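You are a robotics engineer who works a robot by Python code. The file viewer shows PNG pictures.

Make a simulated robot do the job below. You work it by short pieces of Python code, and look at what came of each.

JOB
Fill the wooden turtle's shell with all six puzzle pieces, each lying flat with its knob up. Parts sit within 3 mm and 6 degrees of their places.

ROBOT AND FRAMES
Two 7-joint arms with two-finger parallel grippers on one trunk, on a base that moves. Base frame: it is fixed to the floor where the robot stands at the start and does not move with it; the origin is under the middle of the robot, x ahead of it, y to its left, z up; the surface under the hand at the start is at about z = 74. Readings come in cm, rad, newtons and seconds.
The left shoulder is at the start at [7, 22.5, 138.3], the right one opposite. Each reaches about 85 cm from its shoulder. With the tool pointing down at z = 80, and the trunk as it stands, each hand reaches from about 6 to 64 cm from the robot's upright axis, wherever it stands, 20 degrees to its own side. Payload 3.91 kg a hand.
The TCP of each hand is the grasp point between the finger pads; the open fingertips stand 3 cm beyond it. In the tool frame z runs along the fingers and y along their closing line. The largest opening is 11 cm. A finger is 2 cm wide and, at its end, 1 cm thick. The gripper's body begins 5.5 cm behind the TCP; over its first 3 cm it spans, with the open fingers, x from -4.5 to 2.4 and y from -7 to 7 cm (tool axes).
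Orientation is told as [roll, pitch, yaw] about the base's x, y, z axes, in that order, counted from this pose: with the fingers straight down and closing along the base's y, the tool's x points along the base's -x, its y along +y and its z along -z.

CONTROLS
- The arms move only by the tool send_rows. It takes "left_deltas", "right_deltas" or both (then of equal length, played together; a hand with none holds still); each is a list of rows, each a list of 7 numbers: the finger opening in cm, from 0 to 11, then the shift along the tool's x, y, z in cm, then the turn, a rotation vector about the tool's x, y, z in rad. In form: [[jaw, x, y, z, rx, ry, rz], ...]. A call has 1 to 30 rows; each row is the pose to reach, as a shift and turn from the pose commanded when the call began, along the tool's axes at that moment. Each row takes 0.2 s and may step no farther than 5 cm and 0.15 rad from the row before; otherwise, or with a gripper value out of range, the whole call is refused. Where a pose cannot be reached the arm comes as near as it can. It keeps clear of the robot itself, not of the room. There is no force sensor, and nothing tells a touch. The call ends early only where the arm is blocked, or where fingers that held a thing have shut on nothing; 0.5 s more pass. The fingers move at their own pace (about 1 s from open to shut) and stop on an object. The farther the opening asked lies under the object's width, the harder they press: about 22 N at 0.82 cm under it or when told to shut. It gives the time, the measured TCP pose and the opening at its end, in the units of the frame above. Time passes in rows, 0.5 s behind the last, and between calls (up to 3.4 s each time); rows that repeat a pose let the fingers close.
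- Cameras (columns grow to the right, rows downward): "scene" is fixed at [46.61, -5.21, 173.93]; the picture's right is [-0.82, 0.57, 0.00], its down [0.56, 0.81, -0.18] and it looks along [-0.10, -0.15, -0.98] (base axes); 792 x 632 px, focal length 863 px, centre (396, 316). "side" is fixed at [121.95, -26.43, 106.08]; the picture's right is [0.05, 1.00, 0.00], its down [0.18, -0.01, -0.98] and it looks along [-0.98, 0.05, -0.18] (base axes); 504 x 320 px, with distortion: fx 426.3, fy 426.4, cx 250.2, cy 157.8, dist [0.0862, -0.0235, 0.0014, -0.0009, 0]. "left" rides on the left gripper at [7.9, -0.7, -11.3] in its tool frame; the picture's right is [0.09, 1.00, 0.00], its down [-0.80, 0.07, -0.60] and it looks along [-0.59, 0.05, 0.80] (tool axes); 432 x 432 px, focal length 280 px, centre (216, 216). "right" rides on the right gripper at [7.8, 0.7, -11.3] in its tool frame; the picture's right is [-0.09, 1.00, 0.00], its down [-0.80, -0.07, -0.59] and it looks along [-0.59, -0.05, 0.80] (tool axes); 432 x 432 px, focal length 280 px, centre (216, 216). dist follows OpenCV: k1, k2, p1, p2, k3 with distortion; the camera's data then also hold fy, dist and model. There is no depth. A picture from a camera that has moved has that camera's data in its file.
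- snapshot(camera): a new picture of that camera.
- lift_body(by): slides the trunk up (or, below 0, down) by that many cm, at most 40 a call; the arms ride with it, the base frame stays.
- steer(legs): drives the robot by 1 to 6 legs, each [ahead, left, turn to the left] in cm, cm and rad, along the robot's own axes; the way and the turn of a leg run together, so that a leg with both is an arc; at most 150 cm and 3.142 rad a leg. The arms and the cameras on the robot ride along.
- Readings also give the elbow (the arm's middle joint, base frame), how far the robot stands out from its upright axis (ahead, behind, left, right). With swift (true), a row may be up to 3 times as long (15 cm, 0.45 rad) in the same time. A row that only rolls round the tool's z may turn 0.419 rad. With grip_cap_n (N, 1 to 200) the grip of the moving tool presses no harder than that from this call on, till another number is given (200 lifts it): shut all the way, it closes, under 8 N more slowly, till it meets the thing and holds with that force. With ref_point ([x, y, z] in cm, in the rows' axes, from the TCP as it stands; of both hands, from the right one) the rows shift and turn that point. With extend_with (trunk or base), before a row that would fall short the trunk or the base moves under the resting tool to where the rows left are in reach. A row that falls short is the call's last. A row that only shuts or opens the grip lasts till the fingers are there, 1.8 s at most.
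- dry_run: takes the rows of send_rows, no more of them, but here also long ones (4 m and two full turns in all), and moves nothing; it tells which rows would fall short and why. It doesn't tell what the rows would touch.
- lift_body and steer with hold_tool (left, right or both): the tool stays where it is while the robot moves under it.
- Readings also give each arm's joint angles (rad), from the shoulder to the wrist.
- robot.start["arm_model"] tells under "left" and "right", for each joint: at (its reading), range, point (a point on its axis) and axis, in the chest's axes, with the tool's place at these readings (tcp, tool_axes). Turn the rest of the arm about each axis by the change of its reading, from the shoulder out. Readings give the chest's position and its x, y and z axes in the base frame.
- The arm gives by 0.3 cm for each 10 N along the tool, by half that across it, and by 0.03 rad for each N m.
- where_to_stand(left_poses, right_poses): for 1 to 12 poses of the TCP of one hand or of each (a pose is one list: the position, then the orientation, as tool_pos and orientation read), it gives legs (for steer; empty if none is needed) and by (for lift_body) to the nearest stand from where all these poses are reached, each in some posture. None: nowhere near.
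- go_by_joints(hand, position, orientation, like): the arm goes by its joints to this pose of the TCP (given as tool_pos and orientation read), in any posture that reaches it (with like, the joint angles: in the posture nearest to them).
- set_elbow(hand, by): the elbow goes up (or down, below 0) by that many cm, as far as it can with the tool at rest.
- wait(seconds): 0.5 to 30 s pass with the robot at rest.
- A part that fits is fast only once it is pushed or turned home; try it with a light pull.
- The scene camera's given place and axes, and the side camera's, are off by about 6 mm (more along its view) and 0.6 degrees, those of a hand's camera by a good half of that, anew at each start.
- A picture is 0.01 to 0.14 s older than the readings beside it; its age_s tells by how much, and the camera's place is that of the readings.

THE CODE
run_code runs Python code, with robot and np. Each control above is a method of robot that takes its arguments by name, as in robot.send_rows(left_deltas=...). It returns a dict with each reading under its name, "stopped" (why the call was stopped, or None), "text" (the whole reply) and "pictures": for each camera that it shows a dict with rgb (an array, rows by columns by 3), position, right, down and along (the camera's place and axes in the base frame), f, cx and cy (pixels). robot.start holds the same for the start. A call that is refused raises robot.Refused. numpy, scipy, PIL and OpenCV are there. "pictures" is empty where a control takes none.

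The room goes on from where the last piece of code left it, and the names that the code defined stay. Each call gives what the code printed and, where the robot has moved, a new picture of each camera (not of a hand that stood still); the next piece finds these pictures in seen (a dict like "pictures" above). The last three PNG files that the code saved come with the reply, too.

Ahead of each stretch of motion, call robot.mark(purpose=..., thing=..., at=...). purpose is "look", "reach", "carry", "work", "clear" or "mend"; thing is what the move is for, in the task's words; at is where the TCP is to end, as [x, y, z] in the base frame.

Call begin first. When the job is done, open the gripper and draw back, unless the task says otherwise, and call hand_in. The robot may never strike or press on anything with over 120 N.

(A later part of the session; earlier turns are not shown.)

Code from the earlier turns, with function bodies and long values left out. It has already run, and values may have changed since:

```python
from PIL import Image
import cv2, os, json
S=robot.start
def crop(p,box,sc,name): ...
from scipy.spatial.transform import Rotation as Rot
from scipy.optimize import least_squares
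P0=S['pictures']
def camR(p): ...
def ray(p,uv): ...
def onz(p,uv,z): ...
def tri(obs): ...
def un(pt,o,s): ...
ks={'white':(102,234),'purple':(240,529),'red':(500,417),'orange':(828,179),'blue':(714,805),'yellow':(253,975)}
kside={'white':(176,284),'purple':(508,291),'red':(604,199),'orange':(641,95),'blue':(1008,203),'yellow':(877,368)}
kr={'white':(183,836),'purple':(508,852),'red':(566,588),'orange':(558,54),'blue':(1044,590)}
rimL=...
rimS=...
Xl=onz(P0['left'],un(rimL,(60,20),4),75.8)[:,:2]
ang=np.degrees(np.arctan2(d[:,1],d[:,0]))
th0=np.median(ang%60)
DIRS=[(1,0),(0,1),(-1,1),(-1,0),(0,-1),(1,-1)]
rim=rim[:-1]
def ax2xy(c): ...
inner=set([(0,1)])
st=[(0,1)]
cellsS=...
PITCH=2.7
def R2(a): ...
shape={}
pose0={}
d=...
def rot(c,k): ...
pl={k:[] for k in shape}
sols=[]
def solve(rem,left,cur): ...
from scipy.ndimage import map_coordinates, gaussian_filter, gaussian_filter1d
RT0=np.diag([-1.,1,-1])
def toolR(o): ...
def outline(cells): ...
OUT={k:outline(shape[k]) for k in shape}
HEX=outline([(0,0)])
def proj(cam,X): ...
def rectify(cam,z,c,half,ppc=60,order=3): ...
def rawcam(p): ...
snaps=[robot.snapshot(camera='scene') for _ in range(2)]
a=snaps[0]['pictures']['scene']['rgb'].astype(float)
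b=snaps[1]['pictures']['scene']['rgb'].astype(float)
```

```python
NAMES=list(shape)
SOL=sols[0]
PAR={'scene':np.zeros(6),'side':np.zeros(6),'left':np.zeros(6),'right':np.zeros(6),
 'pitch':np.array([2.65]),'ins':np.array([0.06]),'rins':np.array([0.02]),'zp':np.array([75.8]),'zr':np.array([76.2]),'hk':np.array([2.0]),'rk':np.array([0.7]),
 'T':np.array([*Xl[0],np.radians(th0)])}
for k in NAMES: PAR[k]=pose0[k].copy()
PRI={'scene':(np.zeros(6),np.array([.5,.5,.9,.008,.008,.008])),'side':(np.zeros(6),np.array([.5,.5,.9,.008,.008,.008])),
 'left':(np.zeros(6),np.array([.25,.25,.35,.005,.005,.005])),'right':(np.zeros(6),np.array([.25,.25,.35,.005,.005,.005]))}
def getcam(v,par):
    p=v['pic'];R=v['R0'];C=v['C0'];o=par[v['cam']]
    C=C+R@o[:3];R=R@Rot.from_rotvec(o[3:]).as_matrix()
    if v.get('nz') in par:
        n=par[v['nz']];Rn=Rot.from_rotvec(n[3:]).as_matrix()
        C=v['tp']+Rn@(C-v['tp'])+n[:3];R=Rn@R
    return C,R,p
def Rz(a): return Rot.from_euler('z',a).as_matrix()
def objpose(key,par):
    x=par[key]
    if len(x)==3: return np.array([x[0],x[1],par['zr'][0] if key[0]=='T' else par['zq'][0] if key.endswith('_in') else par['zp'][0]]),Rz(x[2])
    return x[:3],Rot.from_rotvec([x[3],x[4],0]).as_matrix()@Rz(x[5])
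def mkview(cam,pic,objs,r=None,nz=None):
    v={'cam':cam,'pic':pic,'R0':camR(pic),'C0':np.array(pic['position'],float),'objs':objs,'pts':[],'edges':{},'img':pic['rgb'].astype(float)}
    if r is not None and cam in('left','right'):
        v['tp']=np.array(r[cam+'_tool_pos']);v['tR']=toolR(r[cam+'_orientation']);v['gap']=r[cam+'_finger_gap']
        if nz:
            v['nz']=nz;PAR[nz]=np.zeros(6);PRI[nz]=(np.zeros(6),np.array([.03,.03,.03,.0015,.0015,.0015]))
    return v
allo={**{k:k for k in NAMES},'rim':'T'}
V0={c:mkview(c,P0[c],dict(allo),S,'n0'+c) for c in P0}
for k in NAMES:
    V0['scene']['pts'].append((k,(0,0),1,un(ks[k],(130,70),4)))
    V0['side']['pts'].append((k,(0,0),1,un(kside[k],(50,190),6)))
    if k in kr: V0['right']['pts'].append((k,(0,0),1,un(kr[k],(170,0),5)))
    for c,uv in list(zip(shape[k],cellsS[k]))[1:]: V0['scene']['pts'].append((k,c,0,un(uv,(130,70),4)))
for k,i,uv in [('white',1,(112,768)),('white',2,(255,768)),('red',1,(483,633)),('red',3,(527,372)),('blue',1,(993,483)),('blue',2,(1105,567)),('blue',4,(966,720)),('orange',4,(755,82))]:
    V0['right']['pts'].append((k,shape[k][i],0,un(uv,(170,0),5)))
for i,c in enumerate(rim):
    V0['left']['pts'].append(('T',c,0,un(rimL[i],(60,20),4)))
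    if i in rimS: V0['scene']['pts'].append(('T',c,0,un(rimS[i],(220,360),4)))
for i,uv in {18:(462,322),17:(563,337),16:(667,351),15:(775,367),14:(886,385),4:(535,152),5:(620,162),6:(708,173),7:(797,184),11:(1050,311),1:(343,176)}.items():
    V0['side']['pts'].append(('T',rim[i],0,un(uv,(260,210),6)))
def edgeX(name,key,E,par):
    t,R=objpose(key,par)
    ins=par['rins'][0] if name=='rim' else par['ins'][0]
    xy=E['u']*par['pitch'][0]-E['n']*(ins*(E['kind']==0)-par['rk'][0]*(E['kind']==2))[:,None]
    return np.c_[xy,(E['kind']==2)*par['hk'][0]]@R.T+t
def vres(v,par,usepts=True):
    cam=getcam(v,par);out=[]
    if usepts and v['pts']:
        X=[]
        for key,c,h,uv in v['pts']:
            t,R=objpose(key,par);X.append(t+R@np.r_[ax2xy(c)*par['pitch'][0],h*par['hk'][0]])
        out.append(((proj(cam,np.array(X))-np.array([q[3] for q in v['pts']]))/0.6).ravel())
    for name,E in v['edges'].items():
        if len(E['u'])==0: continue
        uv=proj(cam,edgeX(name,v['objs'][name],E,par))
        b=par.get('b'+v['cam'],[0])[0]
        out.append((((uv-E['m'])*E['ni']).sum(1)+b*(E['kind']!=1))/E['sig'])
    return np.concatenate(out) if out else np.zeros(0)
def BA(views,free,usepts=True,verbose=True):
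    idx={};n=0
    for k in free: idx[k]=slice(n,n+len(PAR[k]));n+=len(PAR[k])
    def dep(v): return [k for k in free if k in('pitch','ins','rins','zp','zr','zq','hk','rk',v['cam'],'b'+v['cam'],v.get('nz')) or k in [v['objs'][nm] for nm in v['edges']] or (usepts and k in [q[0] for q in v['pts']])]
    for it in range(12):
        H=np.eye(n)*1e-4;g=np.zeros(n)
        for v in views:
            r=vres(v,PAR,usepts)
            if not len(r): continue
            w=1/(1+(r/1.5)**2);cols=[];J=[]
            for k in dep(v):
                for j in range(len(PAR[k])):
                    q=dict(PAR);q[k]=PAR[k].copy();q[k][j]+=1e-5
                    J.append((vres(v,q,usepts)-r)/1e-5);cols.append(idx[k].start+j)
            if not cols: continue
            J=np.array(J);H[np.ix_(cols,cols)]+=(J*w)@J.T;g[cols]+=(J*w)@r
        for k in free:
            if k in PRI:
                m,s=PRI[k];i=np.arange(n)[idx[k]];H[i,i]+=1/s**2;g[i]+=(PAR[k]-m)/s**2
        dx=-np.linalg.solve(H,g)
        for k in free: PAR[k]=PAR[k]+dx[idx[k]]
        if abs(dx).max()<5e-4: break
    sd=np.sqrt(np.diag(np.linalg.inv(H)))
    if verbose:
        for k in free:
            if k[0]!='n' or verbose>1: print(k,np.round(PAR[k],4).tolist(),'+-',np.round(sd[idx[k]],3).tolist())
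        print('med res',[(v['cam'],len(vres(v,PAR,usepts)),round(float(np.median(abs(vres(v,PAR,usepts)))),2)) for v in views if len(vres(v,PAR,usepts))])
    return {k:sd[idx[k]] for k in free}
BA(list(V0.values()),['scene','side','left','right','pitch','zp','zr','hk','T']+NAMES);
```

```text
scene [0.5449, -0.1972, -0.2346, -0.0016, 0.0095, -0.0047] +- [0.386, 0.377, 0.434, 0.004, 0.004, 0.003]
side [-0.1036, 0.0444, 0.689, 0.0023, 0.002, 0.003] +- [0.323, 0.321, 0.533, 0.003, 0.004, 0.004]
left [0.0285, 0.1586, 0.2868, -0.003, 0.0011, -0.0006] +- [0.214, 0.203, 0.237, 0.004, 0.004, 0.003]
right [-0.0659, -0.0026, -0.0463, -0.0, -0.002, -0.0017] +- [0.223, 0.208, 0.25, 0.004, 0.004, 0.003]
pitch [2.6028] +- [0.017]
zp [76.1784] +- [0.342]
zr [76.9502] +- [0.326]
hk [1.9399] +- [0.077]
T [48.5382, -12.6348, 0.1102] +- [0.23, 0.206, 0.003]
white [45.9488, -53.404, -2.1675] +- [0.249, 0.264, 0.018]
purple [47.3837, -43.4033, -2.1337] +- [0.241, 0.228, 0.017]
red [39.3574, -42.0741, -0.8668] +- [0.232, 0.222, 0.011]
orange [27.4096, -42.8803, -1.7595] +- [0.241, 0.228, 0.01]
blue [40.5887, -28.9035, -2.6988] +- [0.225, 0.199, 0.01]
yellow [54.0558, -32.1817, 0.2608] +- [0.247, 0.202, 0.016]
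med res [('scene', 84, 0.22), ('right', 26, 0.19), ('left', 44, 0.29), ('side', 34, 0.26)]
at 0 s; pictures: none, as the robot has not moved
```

```python
def edge_list(name):
    L=[]
    cells=rim if name=='rim' else shape[name]
    for c in cells:
        for k,dd in enumerate(DIRS):
            nb=(c[0]+dd[0],c[1]+dd[1]);a=np.pi/3*k;n=np.array([np.cos(a),np.sin(a)]);t=np.array([-n[1],n[0]])
            if nb in cells:
                if name!='rim' or k>=3: continue
                kind=1
            else: kind=0
            for s in(-.105,.105): L.append((ax2xy(c)+n*.5+t*s,n,kind))
    if name!='rim':
        for a in np.arange(16)*np.pi/8: L.append((np.zeros(2),np.array([np.cos(a),np.sin(a)]),2))
    return {'u':np.array([l[0] for l in L]),'n':np.array([l[1] for l in L]),'kind':np.array([l[2] for l in L])}
EL={k:edge_list(k) for k in NAMES+['rim']}
TH=1.0
def piece_poly(name,key,par,dz=0):
    t,R=objpose(key,par);V,M,N=OUT[name]
    return np.c_[V*par['pitch'][0]-M*par['ins'][0],np.full(len(V),dz)]@R.T+t
def knob_poly(key,par,h):
    t,R=objpose(key,par);a=np.arange(24)*np.pi/12
    return np.c_[par['rk'][0]*np.cos(a),par['rk'][0]*np.sin(a),np.full(24,h)]@R.T+t
def fillp(m,uv,hull=False):
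    q=np.round((np.clip(uv,-2000,2000)-.5)*16).astype(np.int32)
    if hull:q=cv2.convexHull(q)
    cv2.fillPoly(m,[q],1,shift=4)
def infront(cam,key): return (objpose(key,PAR)[0]-cam[0])@cam[1][:,2]>7
def samp(img,uv):
    return np.stack([map_coordinates(img[...,c],[uv[...,1]-.5,uv[...,0]-.5],order=1,mode='nearest') for c in range(3)],-1)
def measure(v,W=2.0,names=None):
    cam=getcam(v,PAR);img=v['img'];Hh,Ww=img.shape[:2]
    base=v.get('mask',np.zeros((Hh,Ww),np.uint8)).copy()
    km=base.copy();body={}
    for nm,key in v['objs'].items():
        if nm!='rim' and infront(cam,key):
            fillp(km,proj(cam,np.r_[knob_poly(key,PAR,0),knob_poly(key,PAR,PAR['hk'][0])]),True)
            b=np.zeros((Hh,Ww),np.uint8)
            for dz in (np.linspace(0,-TH,6) if not key.endswith('_in') else (0,-.2)): fillp(b,proj(cam,piece_poly(nm,key,PAR,dz)))
            body[nm]=b
    for nm,key in v['objs'].items():
        if names and nm not in names: continue
        v['edges'].pop(nm,None)
        if not infront(cam,key): continue
        E=EL[nm];t,R=objpose(key,PAR);X=edgeX(nm,key,E,PAR)
        m=km.copy()
        for o,b in body.items():
            if o!=nm and objpose(v['objs'][o],PAR)[0][2]>t[2]+.1: m|=b
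        dist=cv2.distanceTransform(1-m,cv2.DIST_L2,3);dist0=cv2.distanceTransform(1-base,cv2.DIST_L2,3)
        N3=np.c_[E['n'],np.zeros(len(X))]@R.T;T3=np.cross(R[:,2],N3)
        keep=[];ms=[];nis=[];sg=[];vis=[]
        s=np.arange(-W-3,W+3.01,.25)
        for i in range(len(X)):
            if (X[i]-cam[0])@cam[1][:,2]<3: continue
            kind=E['kind'][i];hl=.1 if kind==2 else .24
            pts=proj(cam,X[i]+np.linspace(-hl,hl,7)[:,None]*T3[i]);c=pts[3]
            if c[0]<7 or c[1]<7 or c[0]>Ww-7 or c[1]>Hh-7: continue
            ii=np.clip(pts.astype(int),0,[Ww-1,Hh-1])
            if (dist0 if kind==2 else dist)[ii[:,1],ii[:,0]].min()<2.5: continue
            tt=pts[-1]-pts[0];ln=np.linalg.norm(tt);tt/=ln;ni=np.array([tt[1],-tt[0]])
            dn=(proj(cam,X[i]+N3[i]*.1)-c)@ni
            if dn<0: ni=-ni
            if abs(dn)<.12: continue
            pr=samp(img,pts[None]+s[:,None,None]*ni).mean(1)
            if kind==1:
                gm=gaussian_filter1d(pr.mean(1),3,order=2)*16;thr=3
            else:
                gm=np.linalg.norm(gaussian_filter1d(pr,2.4,axis=0,order=1),axis=1)*4;thr=8
            pk=[j for j in range(1,len(s)-1) if gm[j]>=gm[j-1] and gm[j]>gm[j+1] and abs(s[j])<=W and gm[j]>thr]
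            if not pk: continue
            mx=max(gm[j] for j in pk)
            j=[j for j in pk if gm[j]>(.99 if kind==1 else .5)*mx][0]
            off=s[j]+.25*.5*(gm[j-1]-gm[j+1])/(gm[j-1]-2*gm[j]+gm[j+1])
            keep.append(i);ms.append(c+ni*off);nis.append(ni);sg.append(.35 if kind!=2 else .5)
            d=cam[0]-X[i];vis.append(N3[i]@d/np.linalg.norm(d))
        if len(keep)>=4:
            v['edges'][nm]={'u':E['u'][keep],'n':E['n'][keep],'kind':E['kind'][keep],'m':np.array(ms),'ni':np.array(nis),'sig':np.array(sg)*(1.5 if v['cam']=='side' else 1),'vis':np.array(vis)}
def overlay(v,box,sc,name,extra=None,dots=True):
    cam=getcam(v,PAR)
    im=np.array(Image.fromarray(v['pic']['rgb']).crop(box).resize((int((box[2]-box[0])*sc),int((box[3]-box[1])*sc)),Image.BICUBIC))
    T=lambda uv:np.round(np.clip((uv-box[:2])*sc-.5,-9000,9000)*16).astype(np.int32)
    for nm,key in v['objs'].items():
        if not infront(cam,key): continue
        if nm=='rim':
            t,R=objpose(key,PAR)
            for c in rim: cv2.polylines(im,[T(proj(cam,np.c_[(HEX[0]+ax2xy(c))*PAR['pitch'][0],np.zeros(6)]@R.T+t))],True,(0,0,255),1,cv2.LINE_AA,4)
        else:
            cv2.polylines(im,[T(proj(cam,piece_poly(nm,key,PAR))),T(proj(cam,knob_poly(key,PAR,PAR['hk'][0])))],True,(0,0,255),1,cv2.LINE_AA,4)
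        if dots and nm in v['edges']:
            for q in T(v['edges'][nm]['m']): cv2.circle(im,tuple(int(a) for a in q),28,(255,0,0),-1,cv2.LINE_AA,4)
    for X in extra or []: cv2.polylines(im,[T(proj(cam,X))],True,(0,255,255),1,cv2.LINE_AA,4)
    Image.fromarray(im).save(name)
def handmask(pic):
    a=cv2.GaussianBlur(pic['rgb'],(0,0),1).astype(int)
    m=((a.max(2)<125)&(a.max(2)-a.min(2)<40)).astype(np.uint8)
    m[262:]=1
    m=cv2.morphologyEx(m,cv2.MORPH_CLOSE,np.ones((3,3),np.uint8))
    m=cv2.morphologyEx(m,cv2.MORPH_OPEN,np.ones((9,9),np.uint8))
    n,l=cv2.connectedComponents(m);m=(l==l[400,216]).astype(np.uint8)
    return cv2.dilate(m,np.ones((5,5),np.uint8))
for c in('left','right'): V0[c]['mask']=handmask(P0[c])
m=np.zeros((632,792),np.uint8);fillp(m,np.array([(366,420),(400,400),(500,420),(500,585),(435,575),(405,560),(372,510),(385,480),(366,448)]));V0['scene']['mask']=m
for c in V0: PAR['b'+c]=np.zeros(1);PRI['b'+c]=(np.zeros(1),np.array([.1]))
GLOB=['scene','side','left','right','pitch','zp','zr','hk','rk','ins','rins','T']
for W in(2,1.5):
    for v in V0.values(): measure(v,W)
    BA(list(V0.values()),GLOB+NAMES,verbose=W<2)
overlay(V0['scene'],(130,70,400,370),4,'a.png');overlay(V0['left'],(100,60,300,230),5,'b.png');overlay(V0['right'],(170,0,420,200),5,'c.png')
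```

```text
scene [0.6394, -0.0117, -0.0948, 0.0004, 0.0083, -0.0044] +- [0.253, 0.238, 0.397, 0.002, 0.002, 0.003]
side [-0.1976, 0.0169, 0.7223, 0.0026, 0.0032, 0.0042] +- [0.268, 0.249, 0.483, 0.001, 0.003, 0.001]
left [0.0383, 0.0758, 0.2916, -0.0032, -0.0004, -0.0003] +- [0.201, 0.182, 0.216, 0.002, 0.002, 0.002]
right [-0.09, 0.0899, -0.0684, 0.0013, -0.001, -0.0022] +- [0.216, 0.189, 0.224, 0.003, 0.002, 0.002]
pitch [2.6031] +- [0.014]
zp [76.2085] +- [0.291]
zr [76.954] +- [0.287]
hk [1.9614] +- [0.018]
rk [0.7226] +- [0.006]
ins [0.0653] +- [0.003]
rins [0.0583] +- [0.003]
T [48.5353, -12.6795, 0.1093] +- [0.203, 0.177, 0.003]
white [45.9733, -53.4273, -2.1812] +- [0.214, 0.229, 0.005]
purple [47.445, -43.4027, -2.1346] +- [0.208, 0.195, 0.004]
red [39.4116, -42.045, -0.8554] +- [0.199, 0.19, 0.004]
orange [27.4393, -42.8638, -1.7612] +- [0.207, 0.195, 0.003]
blue [40.6345, -28.8673, -2.697] +- [0.194, 0.167, 0.004]
yellow [54.126, -32.1373, 0.255] +- [0.215, 0.172, 0.004]
med res [('scene', 541, 0.38), ('right', 243, 0.36), ('left', 273, 0.5), ('side', 463, 0.28)]
at 0 s; pictures: a.png, b.png, c.png
```

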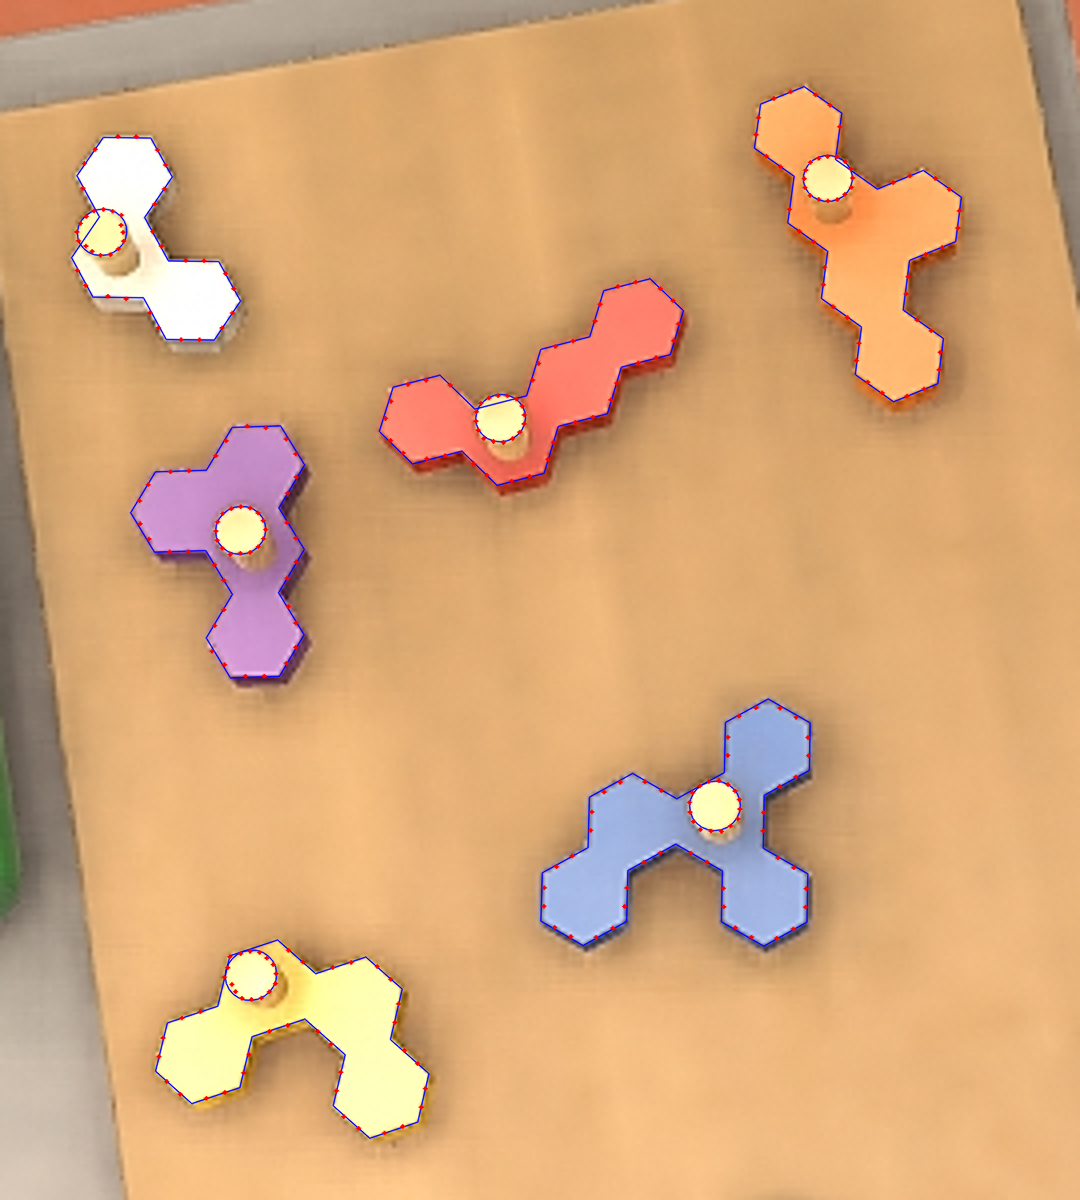

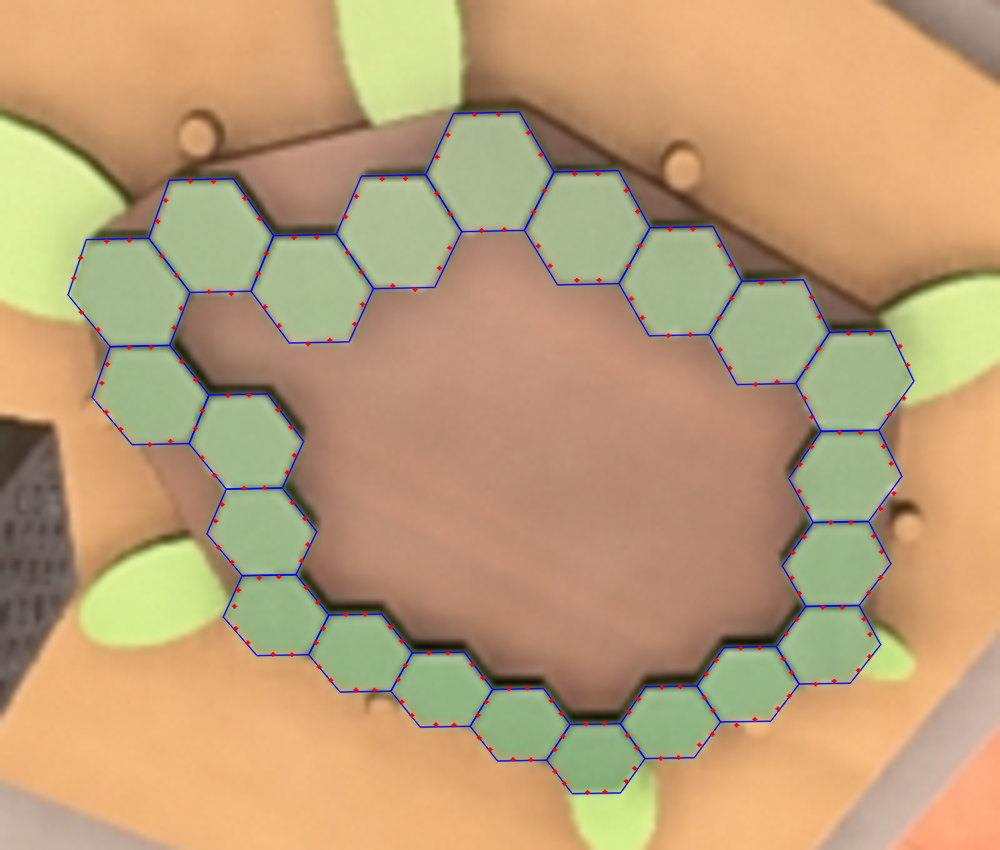

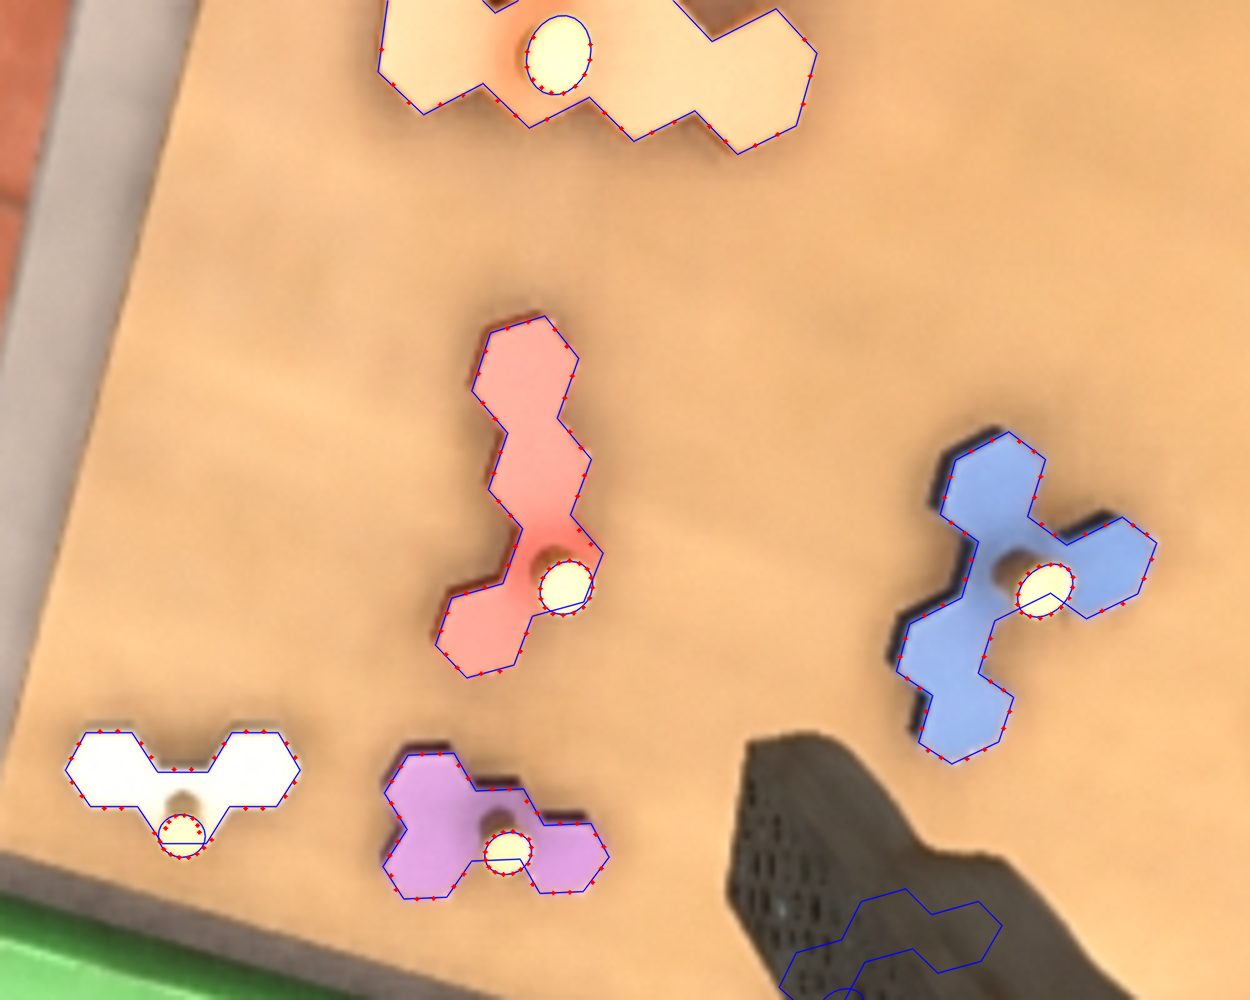

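```python
sd=np.mean([robot.snapshot(camera='side')['pictures']['side']['rgb'].astype(float) for _ in range(4)],0).astype(np.uint8)
vv=dict(V0['side']);vv['pic']=dict(P0['side'],rgb=sd)
overlay(vv,(105,215,245,285),10,'a.png',extra=[piece_poly(k,k,PAR,-1.0) for k in NAMES],dots=False)
t,R=objpose('T',PAR)
IN=outline(list(inner))
overlay(vv,(290,225,450,295),9,'b.png',extra=[np.c_[IN[0]*2.6,np.full(len(IN[0]),-.8)]@R.T+t],dots=False)
crop(sd,(180,215,245,285),16,'c.png')
```

```text
at 0 s; pictures: a.png, b.png, c.png
```

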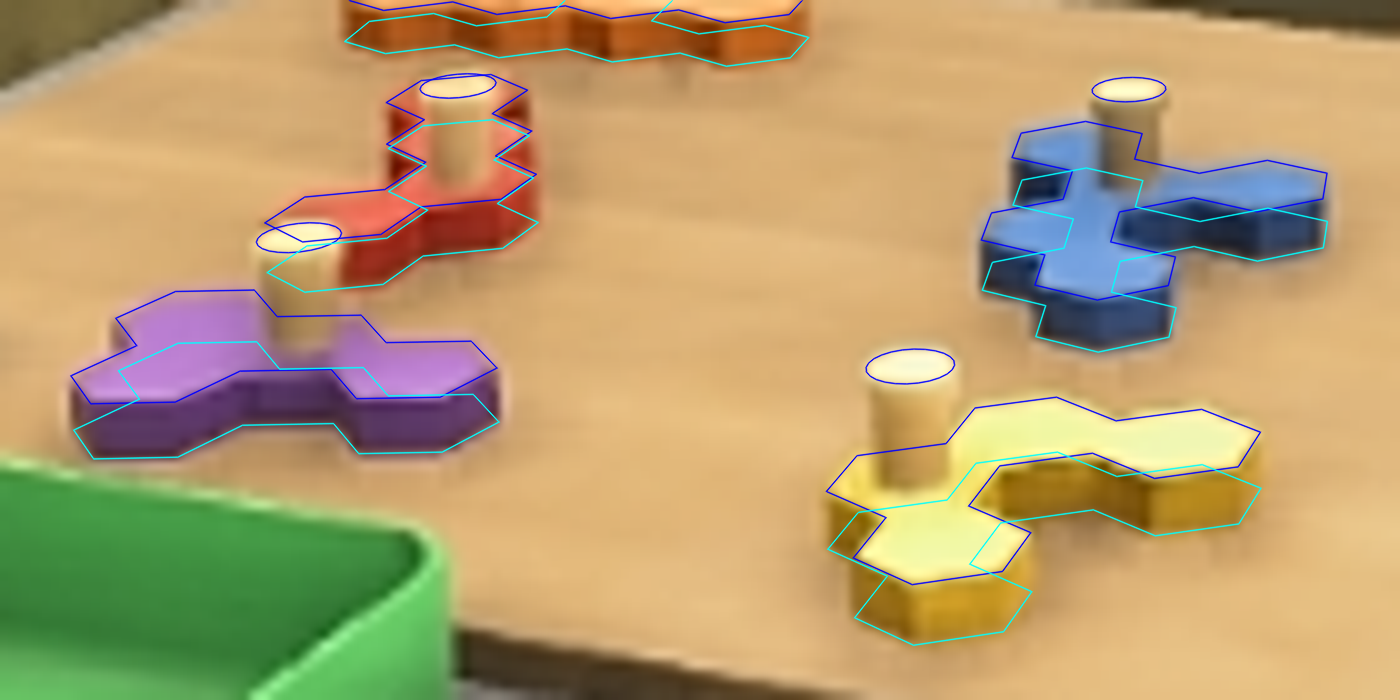

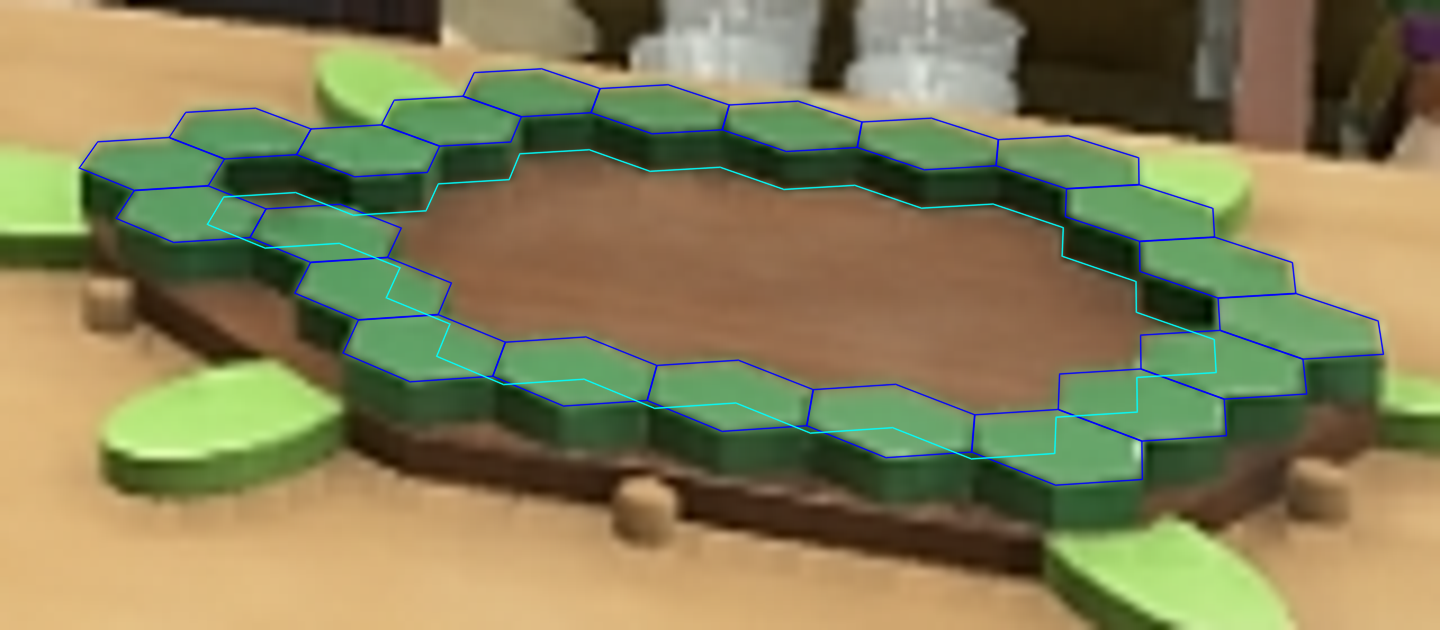

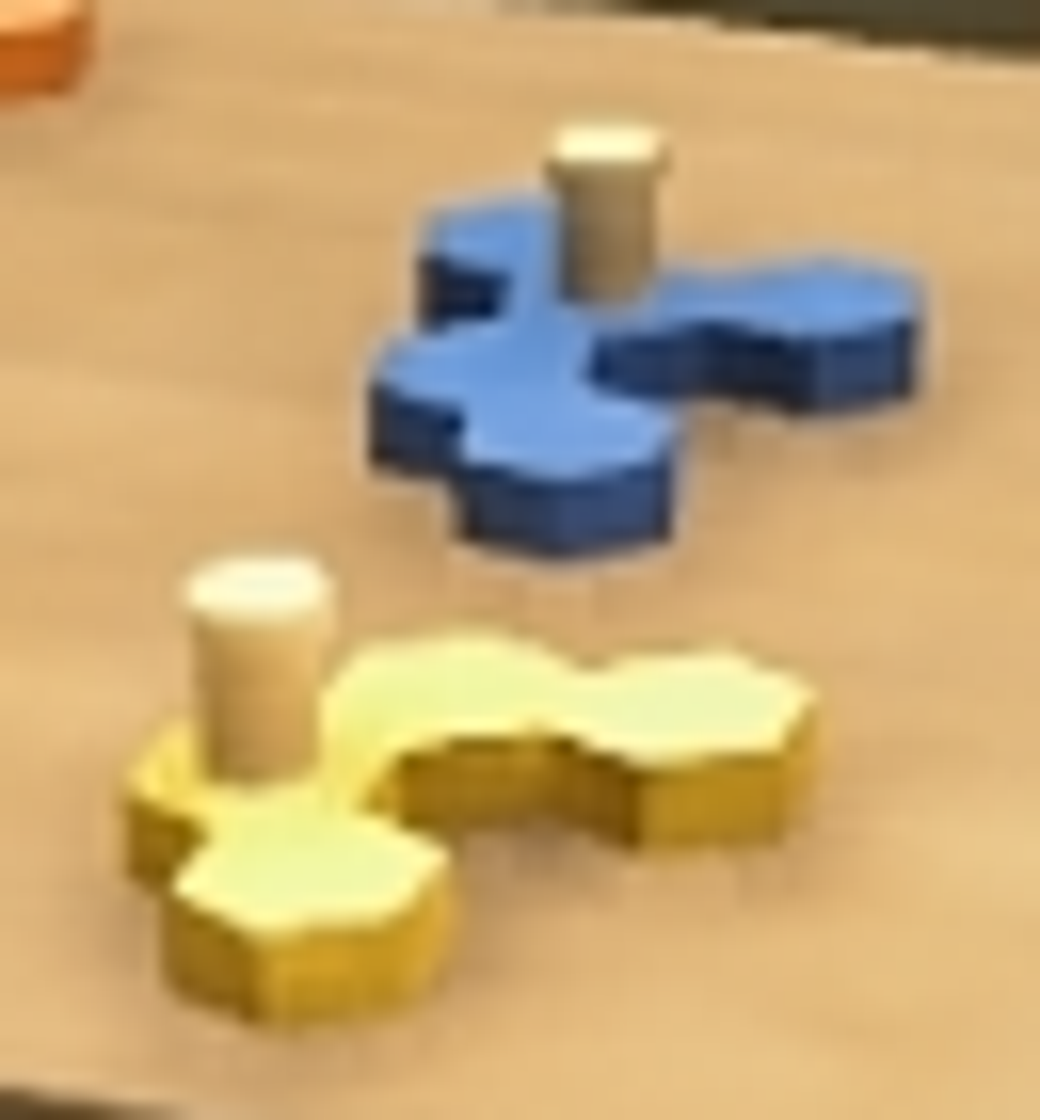

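```python
PAR['zq']=PAR['zr']+.2
def target(k):
    r,o=SOL[k];x=PAR['T']
    return np.r_[x[:2]+R2(x[2])@ax2xy(o)*PAR['pitch'][0],x[2]+r*np.pi/3]
wrap=lambda a:(a+np.pi)%(2*np.pi)-np.pi
COL={'white':(255,255,255),'purple':(170,90,200),'red':(240,70,70),'orange':(255,150,60),'blue':(90,130,230),'yellow':(250,230,60)}
c0=(52,-3);half=13;ppc=36
im=rectify(getcam(V0['left'],PAR),PAR['zr'][0],c0,half,ppc)
for k in NAMES:
    PAR[k+'_in']=target(k)
    print(k,PAR[k],target(k),np.degrees(wrap(target(k)[2]-PAR[k][2])))
    for X,col in((piece_poly(k,k+'_in',PAR),COL[k]),(knob_poly(k+'_in',PAR,0),(90,60,20))):
        q=np.c_[(half-(X[:,1]-c0[1]))*ppc,(half-(X[:,0]-c0[0]))*ppc]
        cv2.fillPoly(im,[np.round(q).astype(np.int32)],col,cv2.LINE_AA)
Image.fromarray(im).save('a.png')
CMD={h:(np.array(S[h+'_tool_pos']),toolR([0,0,0])) for h in('left','right')}
def row(h,jaw,p,R,base=None):
    p0,R0=base or CMD[h]
    return [float(jaw),*(R0.T@(np.array(p)-p0)).tolist(),*Rot.from_matrix(R0.T@R).as_rotvec().tolist()]
Y=lambda deg:toolR([0,0,np.radians(deg)])
r=robot.dry_run(right_deltas=[row('right',4,[27.4,-42.9,88],Y(20)),row('right',4,[27.4,-42.9,80],Y(20)),row('right',4,[50.6,-8,85],Y(7)),row('right',4,[55.8,4,80.5],Y(7))])
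print(r)
ps=[[*PAR[k][:2],79.7,0,0,.5] for k in NAMES]+[[*target(k)[:2],80.5,0,0,.5] for k in NAMES]
print(robot.where_to_stand(right_poses=[[float(a) for a in p] for p in ps]))
```

```text
white [ 45.973 -53.427  -2.181] [55.806 -7.346  3.251] -48.76337110019393
purple [ 47.445 -43.403  -2.135] [48.6   -1.333  4.298] 8.562268674724384
red [ 39.412 -42.045  -0.855] [55.871  4.001  5.345] -4.727342484225237
orange [ 27.439 -42.864  -1.761] [50.631 -7.914  4.298] -12.827248149164731
blue [ 40.634 -28.867  -2.697] [55.315 -2.864  4.298] 40.78679557657984
yellow [ 54.126 -32.137   0.255] [52.235  1.334  4.298] -128.35022404172759
{'stopped': None, 'text': 'right hand would fall short: row 3, 4 (row 3: the arm would meet the other arm; short by 5.1 cm and 0.035 rad; the last pose is in reach with the trunk moved by -20.0 cm; with extend_with the robot looks for a place from which the rows are in reach)', 'right hand would fall short': 'row 3, 4 (row 3: the arm would meet the other arm; short by 5.1 cm and 0.035 rad; the last pose is in reach with the trunk moved by -20.0 cm; with extend_with the robot looks for a place from which the rows are in reach)', 'pictures': {}}
{'stopped': None, 'text': 'legs: [[0.0, 0.0, 0.262]]\nby: -20.0', 'legs': [[0.0, 0.0, 0.262]], 'by': -20.0, 'pictures': {}}
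at 0 s; pictures: scene, side, a.png
```

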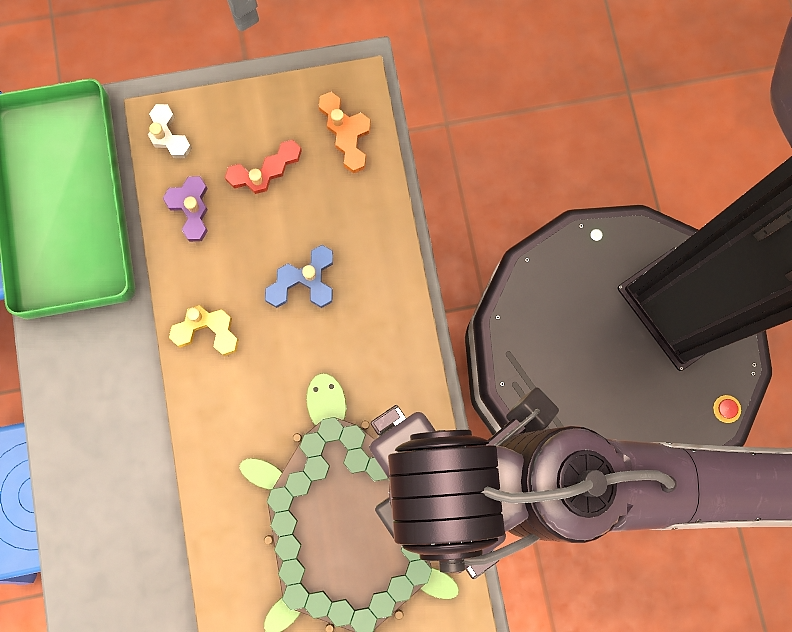

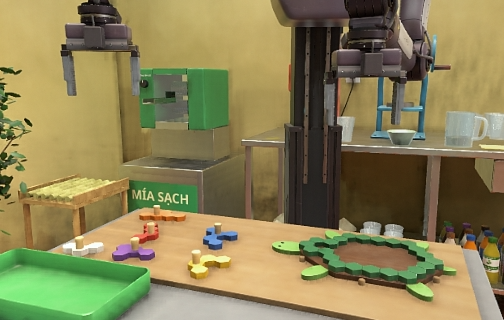

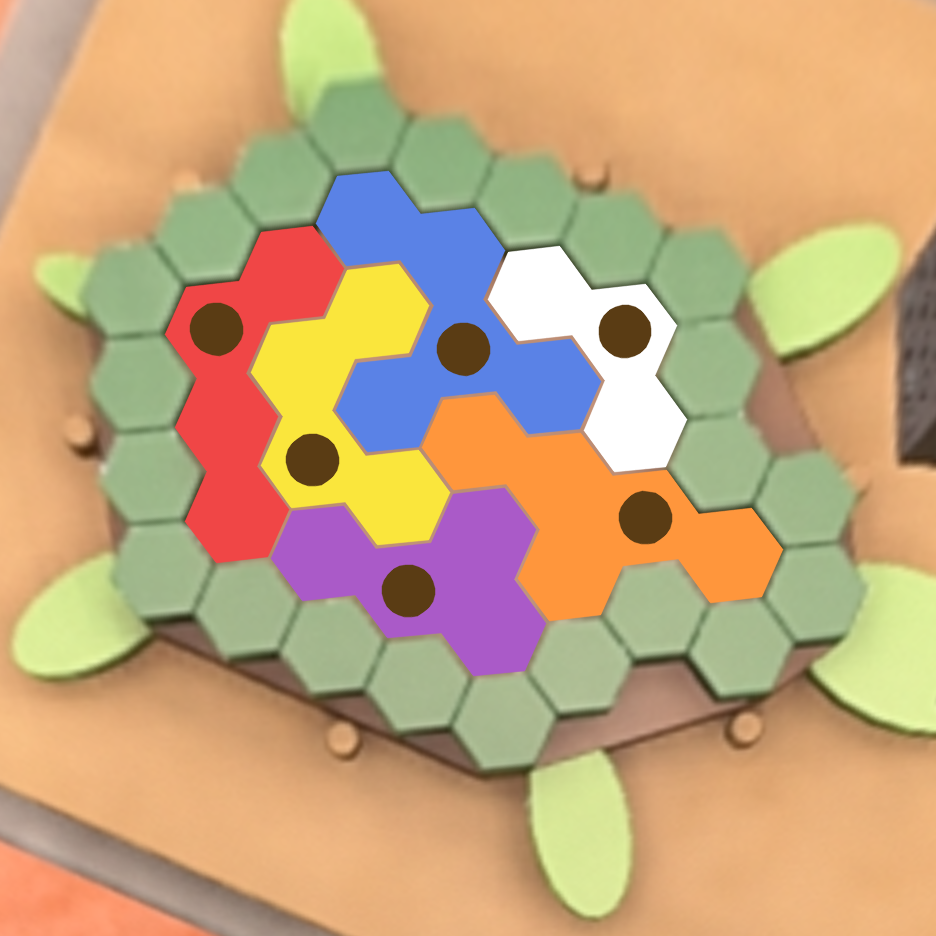

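```python
AM=S['arm_model'];CH=np.array(S['chest position']);CA=np.array(S['chest axes']).T
def fk(h,q,dz=0):
    m=AM[h];R=np.eye(3);t=np.zeros(3);pts=[]
    for i in range(7):
        p=np.array(m['point'][i]);a=np.array(m['axis'][i]);a/=np.linalg.norm(a)
        pts.append(R@p+t)
        Ri=Rot.from_rotvec(a*(q[i]-m['at'][i])).as_matrix()
        t=t+R@(p-Ri@p);R=R@Ri
    o=CH+[0,0,dz]
    return CA@(R@m['tcp']+t)+o,CA@R@np.array(m['tool_axes']).T,np.array(pts)@CA.T+o
def ik(h,p,Rt,q0,dz=0):
    lo,hi=np.array(AM[h]['range']).T
    def f(q):
        a,R,_=fk(h,q,dz);return np.r_[a-p,30*Rot.from_matrix(R@Rt.T).as_rotvec(),.05*(q-q0)]
    s=least_squares(f,np.clip(q0,lo+.06,hi-.06),bounds=(lo+.05,hi-.05))
    return s.x,np.linalg.norm(s.fun[:6])
YP={'orange':20,'purple':25,'red':20,'white':20,'blue':35,'yellow':-10}
for dz in(-10,-15,-20):
    print('dz',dz);q=np.array(S['right_joint angles'])
    for k in['orange','purple','red','white','blue','yellow']:
        dth=np.degrees(wrap(target(k)[2]-PAR[k][2]))
        for p,yw in(([*PAR[k][:2],79.6],YP[k]-dth),([*target(k)[:2],80.5],YP[k])):
            q,e=ik('right',np.array(p),Y(yw),q,dz);print(k,round(yw),q,round(e,2),fk('right',q,dz)[2][3])
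for p in ps: print(p[:2],robot.where_to_stand(right_poses=[[float(a) for a in p]])['text'].replace('\n',' '))
```

```text
dz -10
orange 33 [-0.174  1.505 -0.61   1.867 -0.824 -0.271  1.203] 0.0 [  8.039 -52.271 125.018]
orange 20 [ 0.846  0.243 -1.029  1.036 -1.416 -0.749  1.756] 0.0 [ 29.767 -27.962 109.559]
purple 16 [ 0.692  0.934 -0.898  1.096 -1.258 -0.377  1.214] 0.0 [ 20.103 -45.611 114.46 ]
purple 25 [ 0.858  0.106 -1.089  0.994 -1.412 -0.779  1.778] 0.0 [ 30.287 -23.829 109.431]
red 25 [ 0.552  1.19  -1.012  1.509 -1.126 -0.296  1.287] 0.0 [ 14.533 -49.637 118.09 ]
red 20 [ 0.935 -0.234 -0.676  0.384 -0.976 -1.072  1.163] 0.0 [ 31.155 -14.243 112.471]
white 69 [ 0.621  0.921 -0.602  0.788 -1.271 -0.443 -0.098] 0.0 [ 19.402 -45.608 113.826]
white 20 [ 0.606 -0.042 -0.268  0.891 -0.965 -1.428  0.856] 0.0 [ 25.623 -20.621 104.849]
blue -6 [ 0.016 -0.099  0.473  1.649 -1.118 -1.677  0.743] 0.0 [  9.217 -20.344  98.453]
blue 35 [ 0.589 -0.118 -0.317  0.893 -0.768 -1.455  0.482] 0.0 [ 25.05  -18.258 104.701]
yellow 118 [ 0.64   0.47  -0.342  0.876 -1.355 -0.982 -0.735] 0.0 [ 24.644 -35.4   107.797]
yellow -10 [ 0.423 -0.2   -0.424  1.079 -0.13  -1.544  0.771] 0.0 [ 20.628 -15.646 102.446]
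dz -15
orange 33 [-0.24   1.717 -0.549  2.01  -0.784 -0.172  1.341] 0.0 [  9.414 -52.243 126.204]
orange 20 [ 1.13   0.331 -1.42   1.213 -1.416 -0.387  2.041] 0.0 [ 33.341 -30.303 111.258]
purple 16 [ 1.066  1.079 -1.415  1.278 -1.222 -0.137  1.44 ] 0.0 [ 21.042 -47.928 115.949]
purple 25 [ 1.148  0.177 -1.476  1.174 -1.415 -0.388  2.081] 0.0 [ 34.301 -25.739 111.272]
red 25 [ 1.042  1.312 -1.52   1.654 -1.118 -0.166  1.44 ] 0.0 [ 15.317 -50.902 118.606]
red 20 [ 1.244 -0.258 -1.541  0.385 -1.315 -0.22   1.832] 0.0 [ 33.988 -12.836 114.273]
white 69 [ 1.262  1.135 -1.749  1.073 -1.104  0.098  0.344] 0.0 [ 20.635 -48.775 118.636]
white 20 [ 1.229  0.185 -1.522  0.9   -1.345 -0.251  1.9  ] 0.0 [ 35.135 -25.964 113.444]
blue -6 [ 1.048  1.065 -1.497  1.771 -1.231 -0.317  2.314] 0.0 [ 21.149 -47.69  115.36 ]
blue 35 [ 1.297  0.057 -1.687  0.845 -1.291 -0.118  1.747] 0.0 [ 35.856 -22.144 115.003]
yellow 118 [ 1.525  0.693 -2.146  1.213 -0.986  0.167  0.086] 0.0 [ 31.047 -40.295 121.172]
yellow -10 [ 1.251  0.01  -1.617  0.907 -1.332 -0.221  2.623] 0.0 [ 35.441 -20.721 113.831]
dz -20
orange 33 [-0.14   1.912 -0.617  2.13  -0.75  -0.066  1.441] 0.0 [  9.824 -51.065 127.014]
orange 20 [ 1.333  0.365 -1.591  1.344 -1.416 -0.193  2.188] 0.0 [ 34.888 -31.27  111.546]
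purple 16 [ 1.324  1.142 -1.638  1.393 -1.265 -0.049  1.531] 0.0 [ 20.79  -48.87  114.745]
purple 25 [ 1.343  0.203 -1.624  1.308 -1.416 -0.189  2.231] 0.0 [ 35.972 -26.509 111.548]
red 25 [ 1.305  1.376 -1.68   1.753 -1.216 -0.116  1.498] 0.0 [ 14.402 -51.459 116.121]
red 20 [ 1.384 -0.172 -1.69   0.636 -1.372 -0.041  2.037] 0.0 [ 35.645 -15.332 112.704]
white 69 [ 1.501  1.196 -1.924  1.187 -1.171  0.128  0.393] 0.0 [ 19.627 -49.641 116.787]
white 20 [ 1.381  0.226 -1.644  1.042 -1.377 -0.102  2.035] 0.0 [ 36.096 -27.204 112.614]
blue -6 [ 1.286  1.112 -1.644  1.882 -1.292 -0.219  2.415] 0.0 [ 21.391 -48.432 113.993]
blue 35 [ 1.443  0.097 -1.78   0.995 -1.316  0.012  1.873] 0.0 [ 36.73  -23.368 114.139]
yellow 118 [ 1.703  0.717 -2.255  1.332 -1.008  0.231  0.152] 0.0 [ 30.573 -40.953 120.243]
yellow -10 [ 1.411  0.043 -1.725  1.053 -1.352 -0.06   2.762] 0.0 [ 36.601 -21.717 113.273]
[np.float64(45.97327215756712), np.float64(-53.42732589697619)] legs: [[7.5, 0.0, 0.0]] by: -10.0
[np.float64(47.44500876460869), np.float64(-43.40265969035417)] legs: [] by: -20.0
[np.float64(39.41164961146082), np.float64(-42.045023771649774)] legs: [] by: -10.0
[np.float64(27.43934984740937), np.float64(-42.86378450983935)] legs: [] by: 0.0
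[np.float64(40.6344561704307), np.float64(-28.867339164350863)] legs: [] by: 0.0
[np.float64(54.12595016110775), np.float64(-32.13734217452746)] legs: [] by: -20.0
[np.float64(55.80642410971779), np.float64(-7.346009036396045)] legs: [] by: -30.0
[np.float64(48.59988537680276), np.float64(-1.3329396271419007)] legs: [[0.0, 0.0, 0.262]] by: -10.0
[np.float64(55.87097832161888), np.float64(4.000555018788154)] legs: [[0.0, 0.0, 0.262]] by: -20.0
[np.float64(50.631230352535155), np.float64(-7.913772624864884)] legs: [] by: -20.0
[np.float64(55.31472641875996), np.float64(-2.8641597731692503)] legs: [] by: -30.0
[np.float64(52.23543184921082), np.float64(1.3338076958231255)] legs: [[0.0, 7.5, 0.0]] by: -20.0
at 0 s; pictures: scene, side
```

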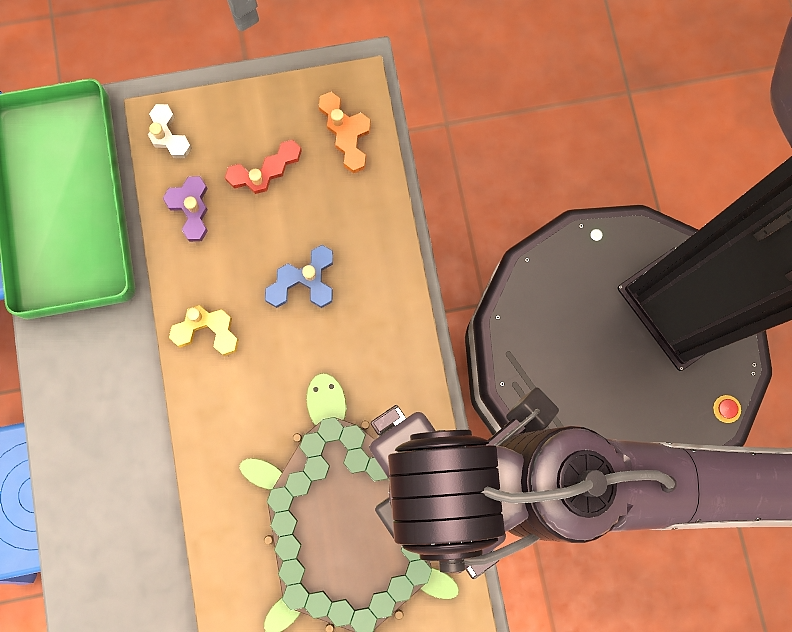

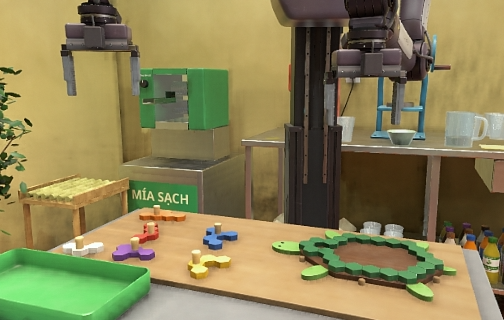

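```python
print('table edge',onz(P0['scene'],[(388,38),(450,350),(505,630)],74),onz(P0['left'],[(378,113),(215,0)],74))
robot.mark(purpose='reach',thing='purple puzzle piece',at=[47.4,-43.4,79.7])
r1=robot.steer(legs=[[0,0,0.262]])
print(r1['text']);print(r1['pictures'].keys())
```

```text
table edge [[ 16.862 -50.125  74.   ]
 [ 33.22  -13.514  74.   ]
 [ 46.215  15.399  74.   ]] [[45.516 19.671 74.   ]
 [35.653 -2.842 74.   ]]
time_s: 1.4
left_tool_pos: [43.22, 9.51, 100.6]
left_orientation: [0.003, 0.002, 0.27]
left_finger_gap: 10.99
left_joint angles: [0.229, -0.124, -0.597, 1.644, 0.087, -1.902, 0.525]
left_elbow: [9.95, 21.07, 109.75]
right_tool_pos: [46.94, -39.89, 105.62]
right_orientation: [0.002, 0.0, 0.27]
right_finger_gap: 11.03
right_joint angles: [-0.063, 1.888, -0.428, 1.848, -1.016, 0.176, 1.841]
right_elbow: [22.84, -46.88, 146.64]
trunk travel left (down, up): [-87.8, 6.2]
robot x, y, heading: [-0.07, 0.2, 0.264]
stands out: [49.4, 26.5, 28.2, 58.2]
chest position: [0.41, -0.25, 138.35]
chest axes: [[0.9639, 0.2662, -0.0025], [-0.2662, 0.9639, 0.0032], [0.0032, -0.0024, 1.0]]
dict_keys([])
at 1 s; pictures: scene, right, left, side
```

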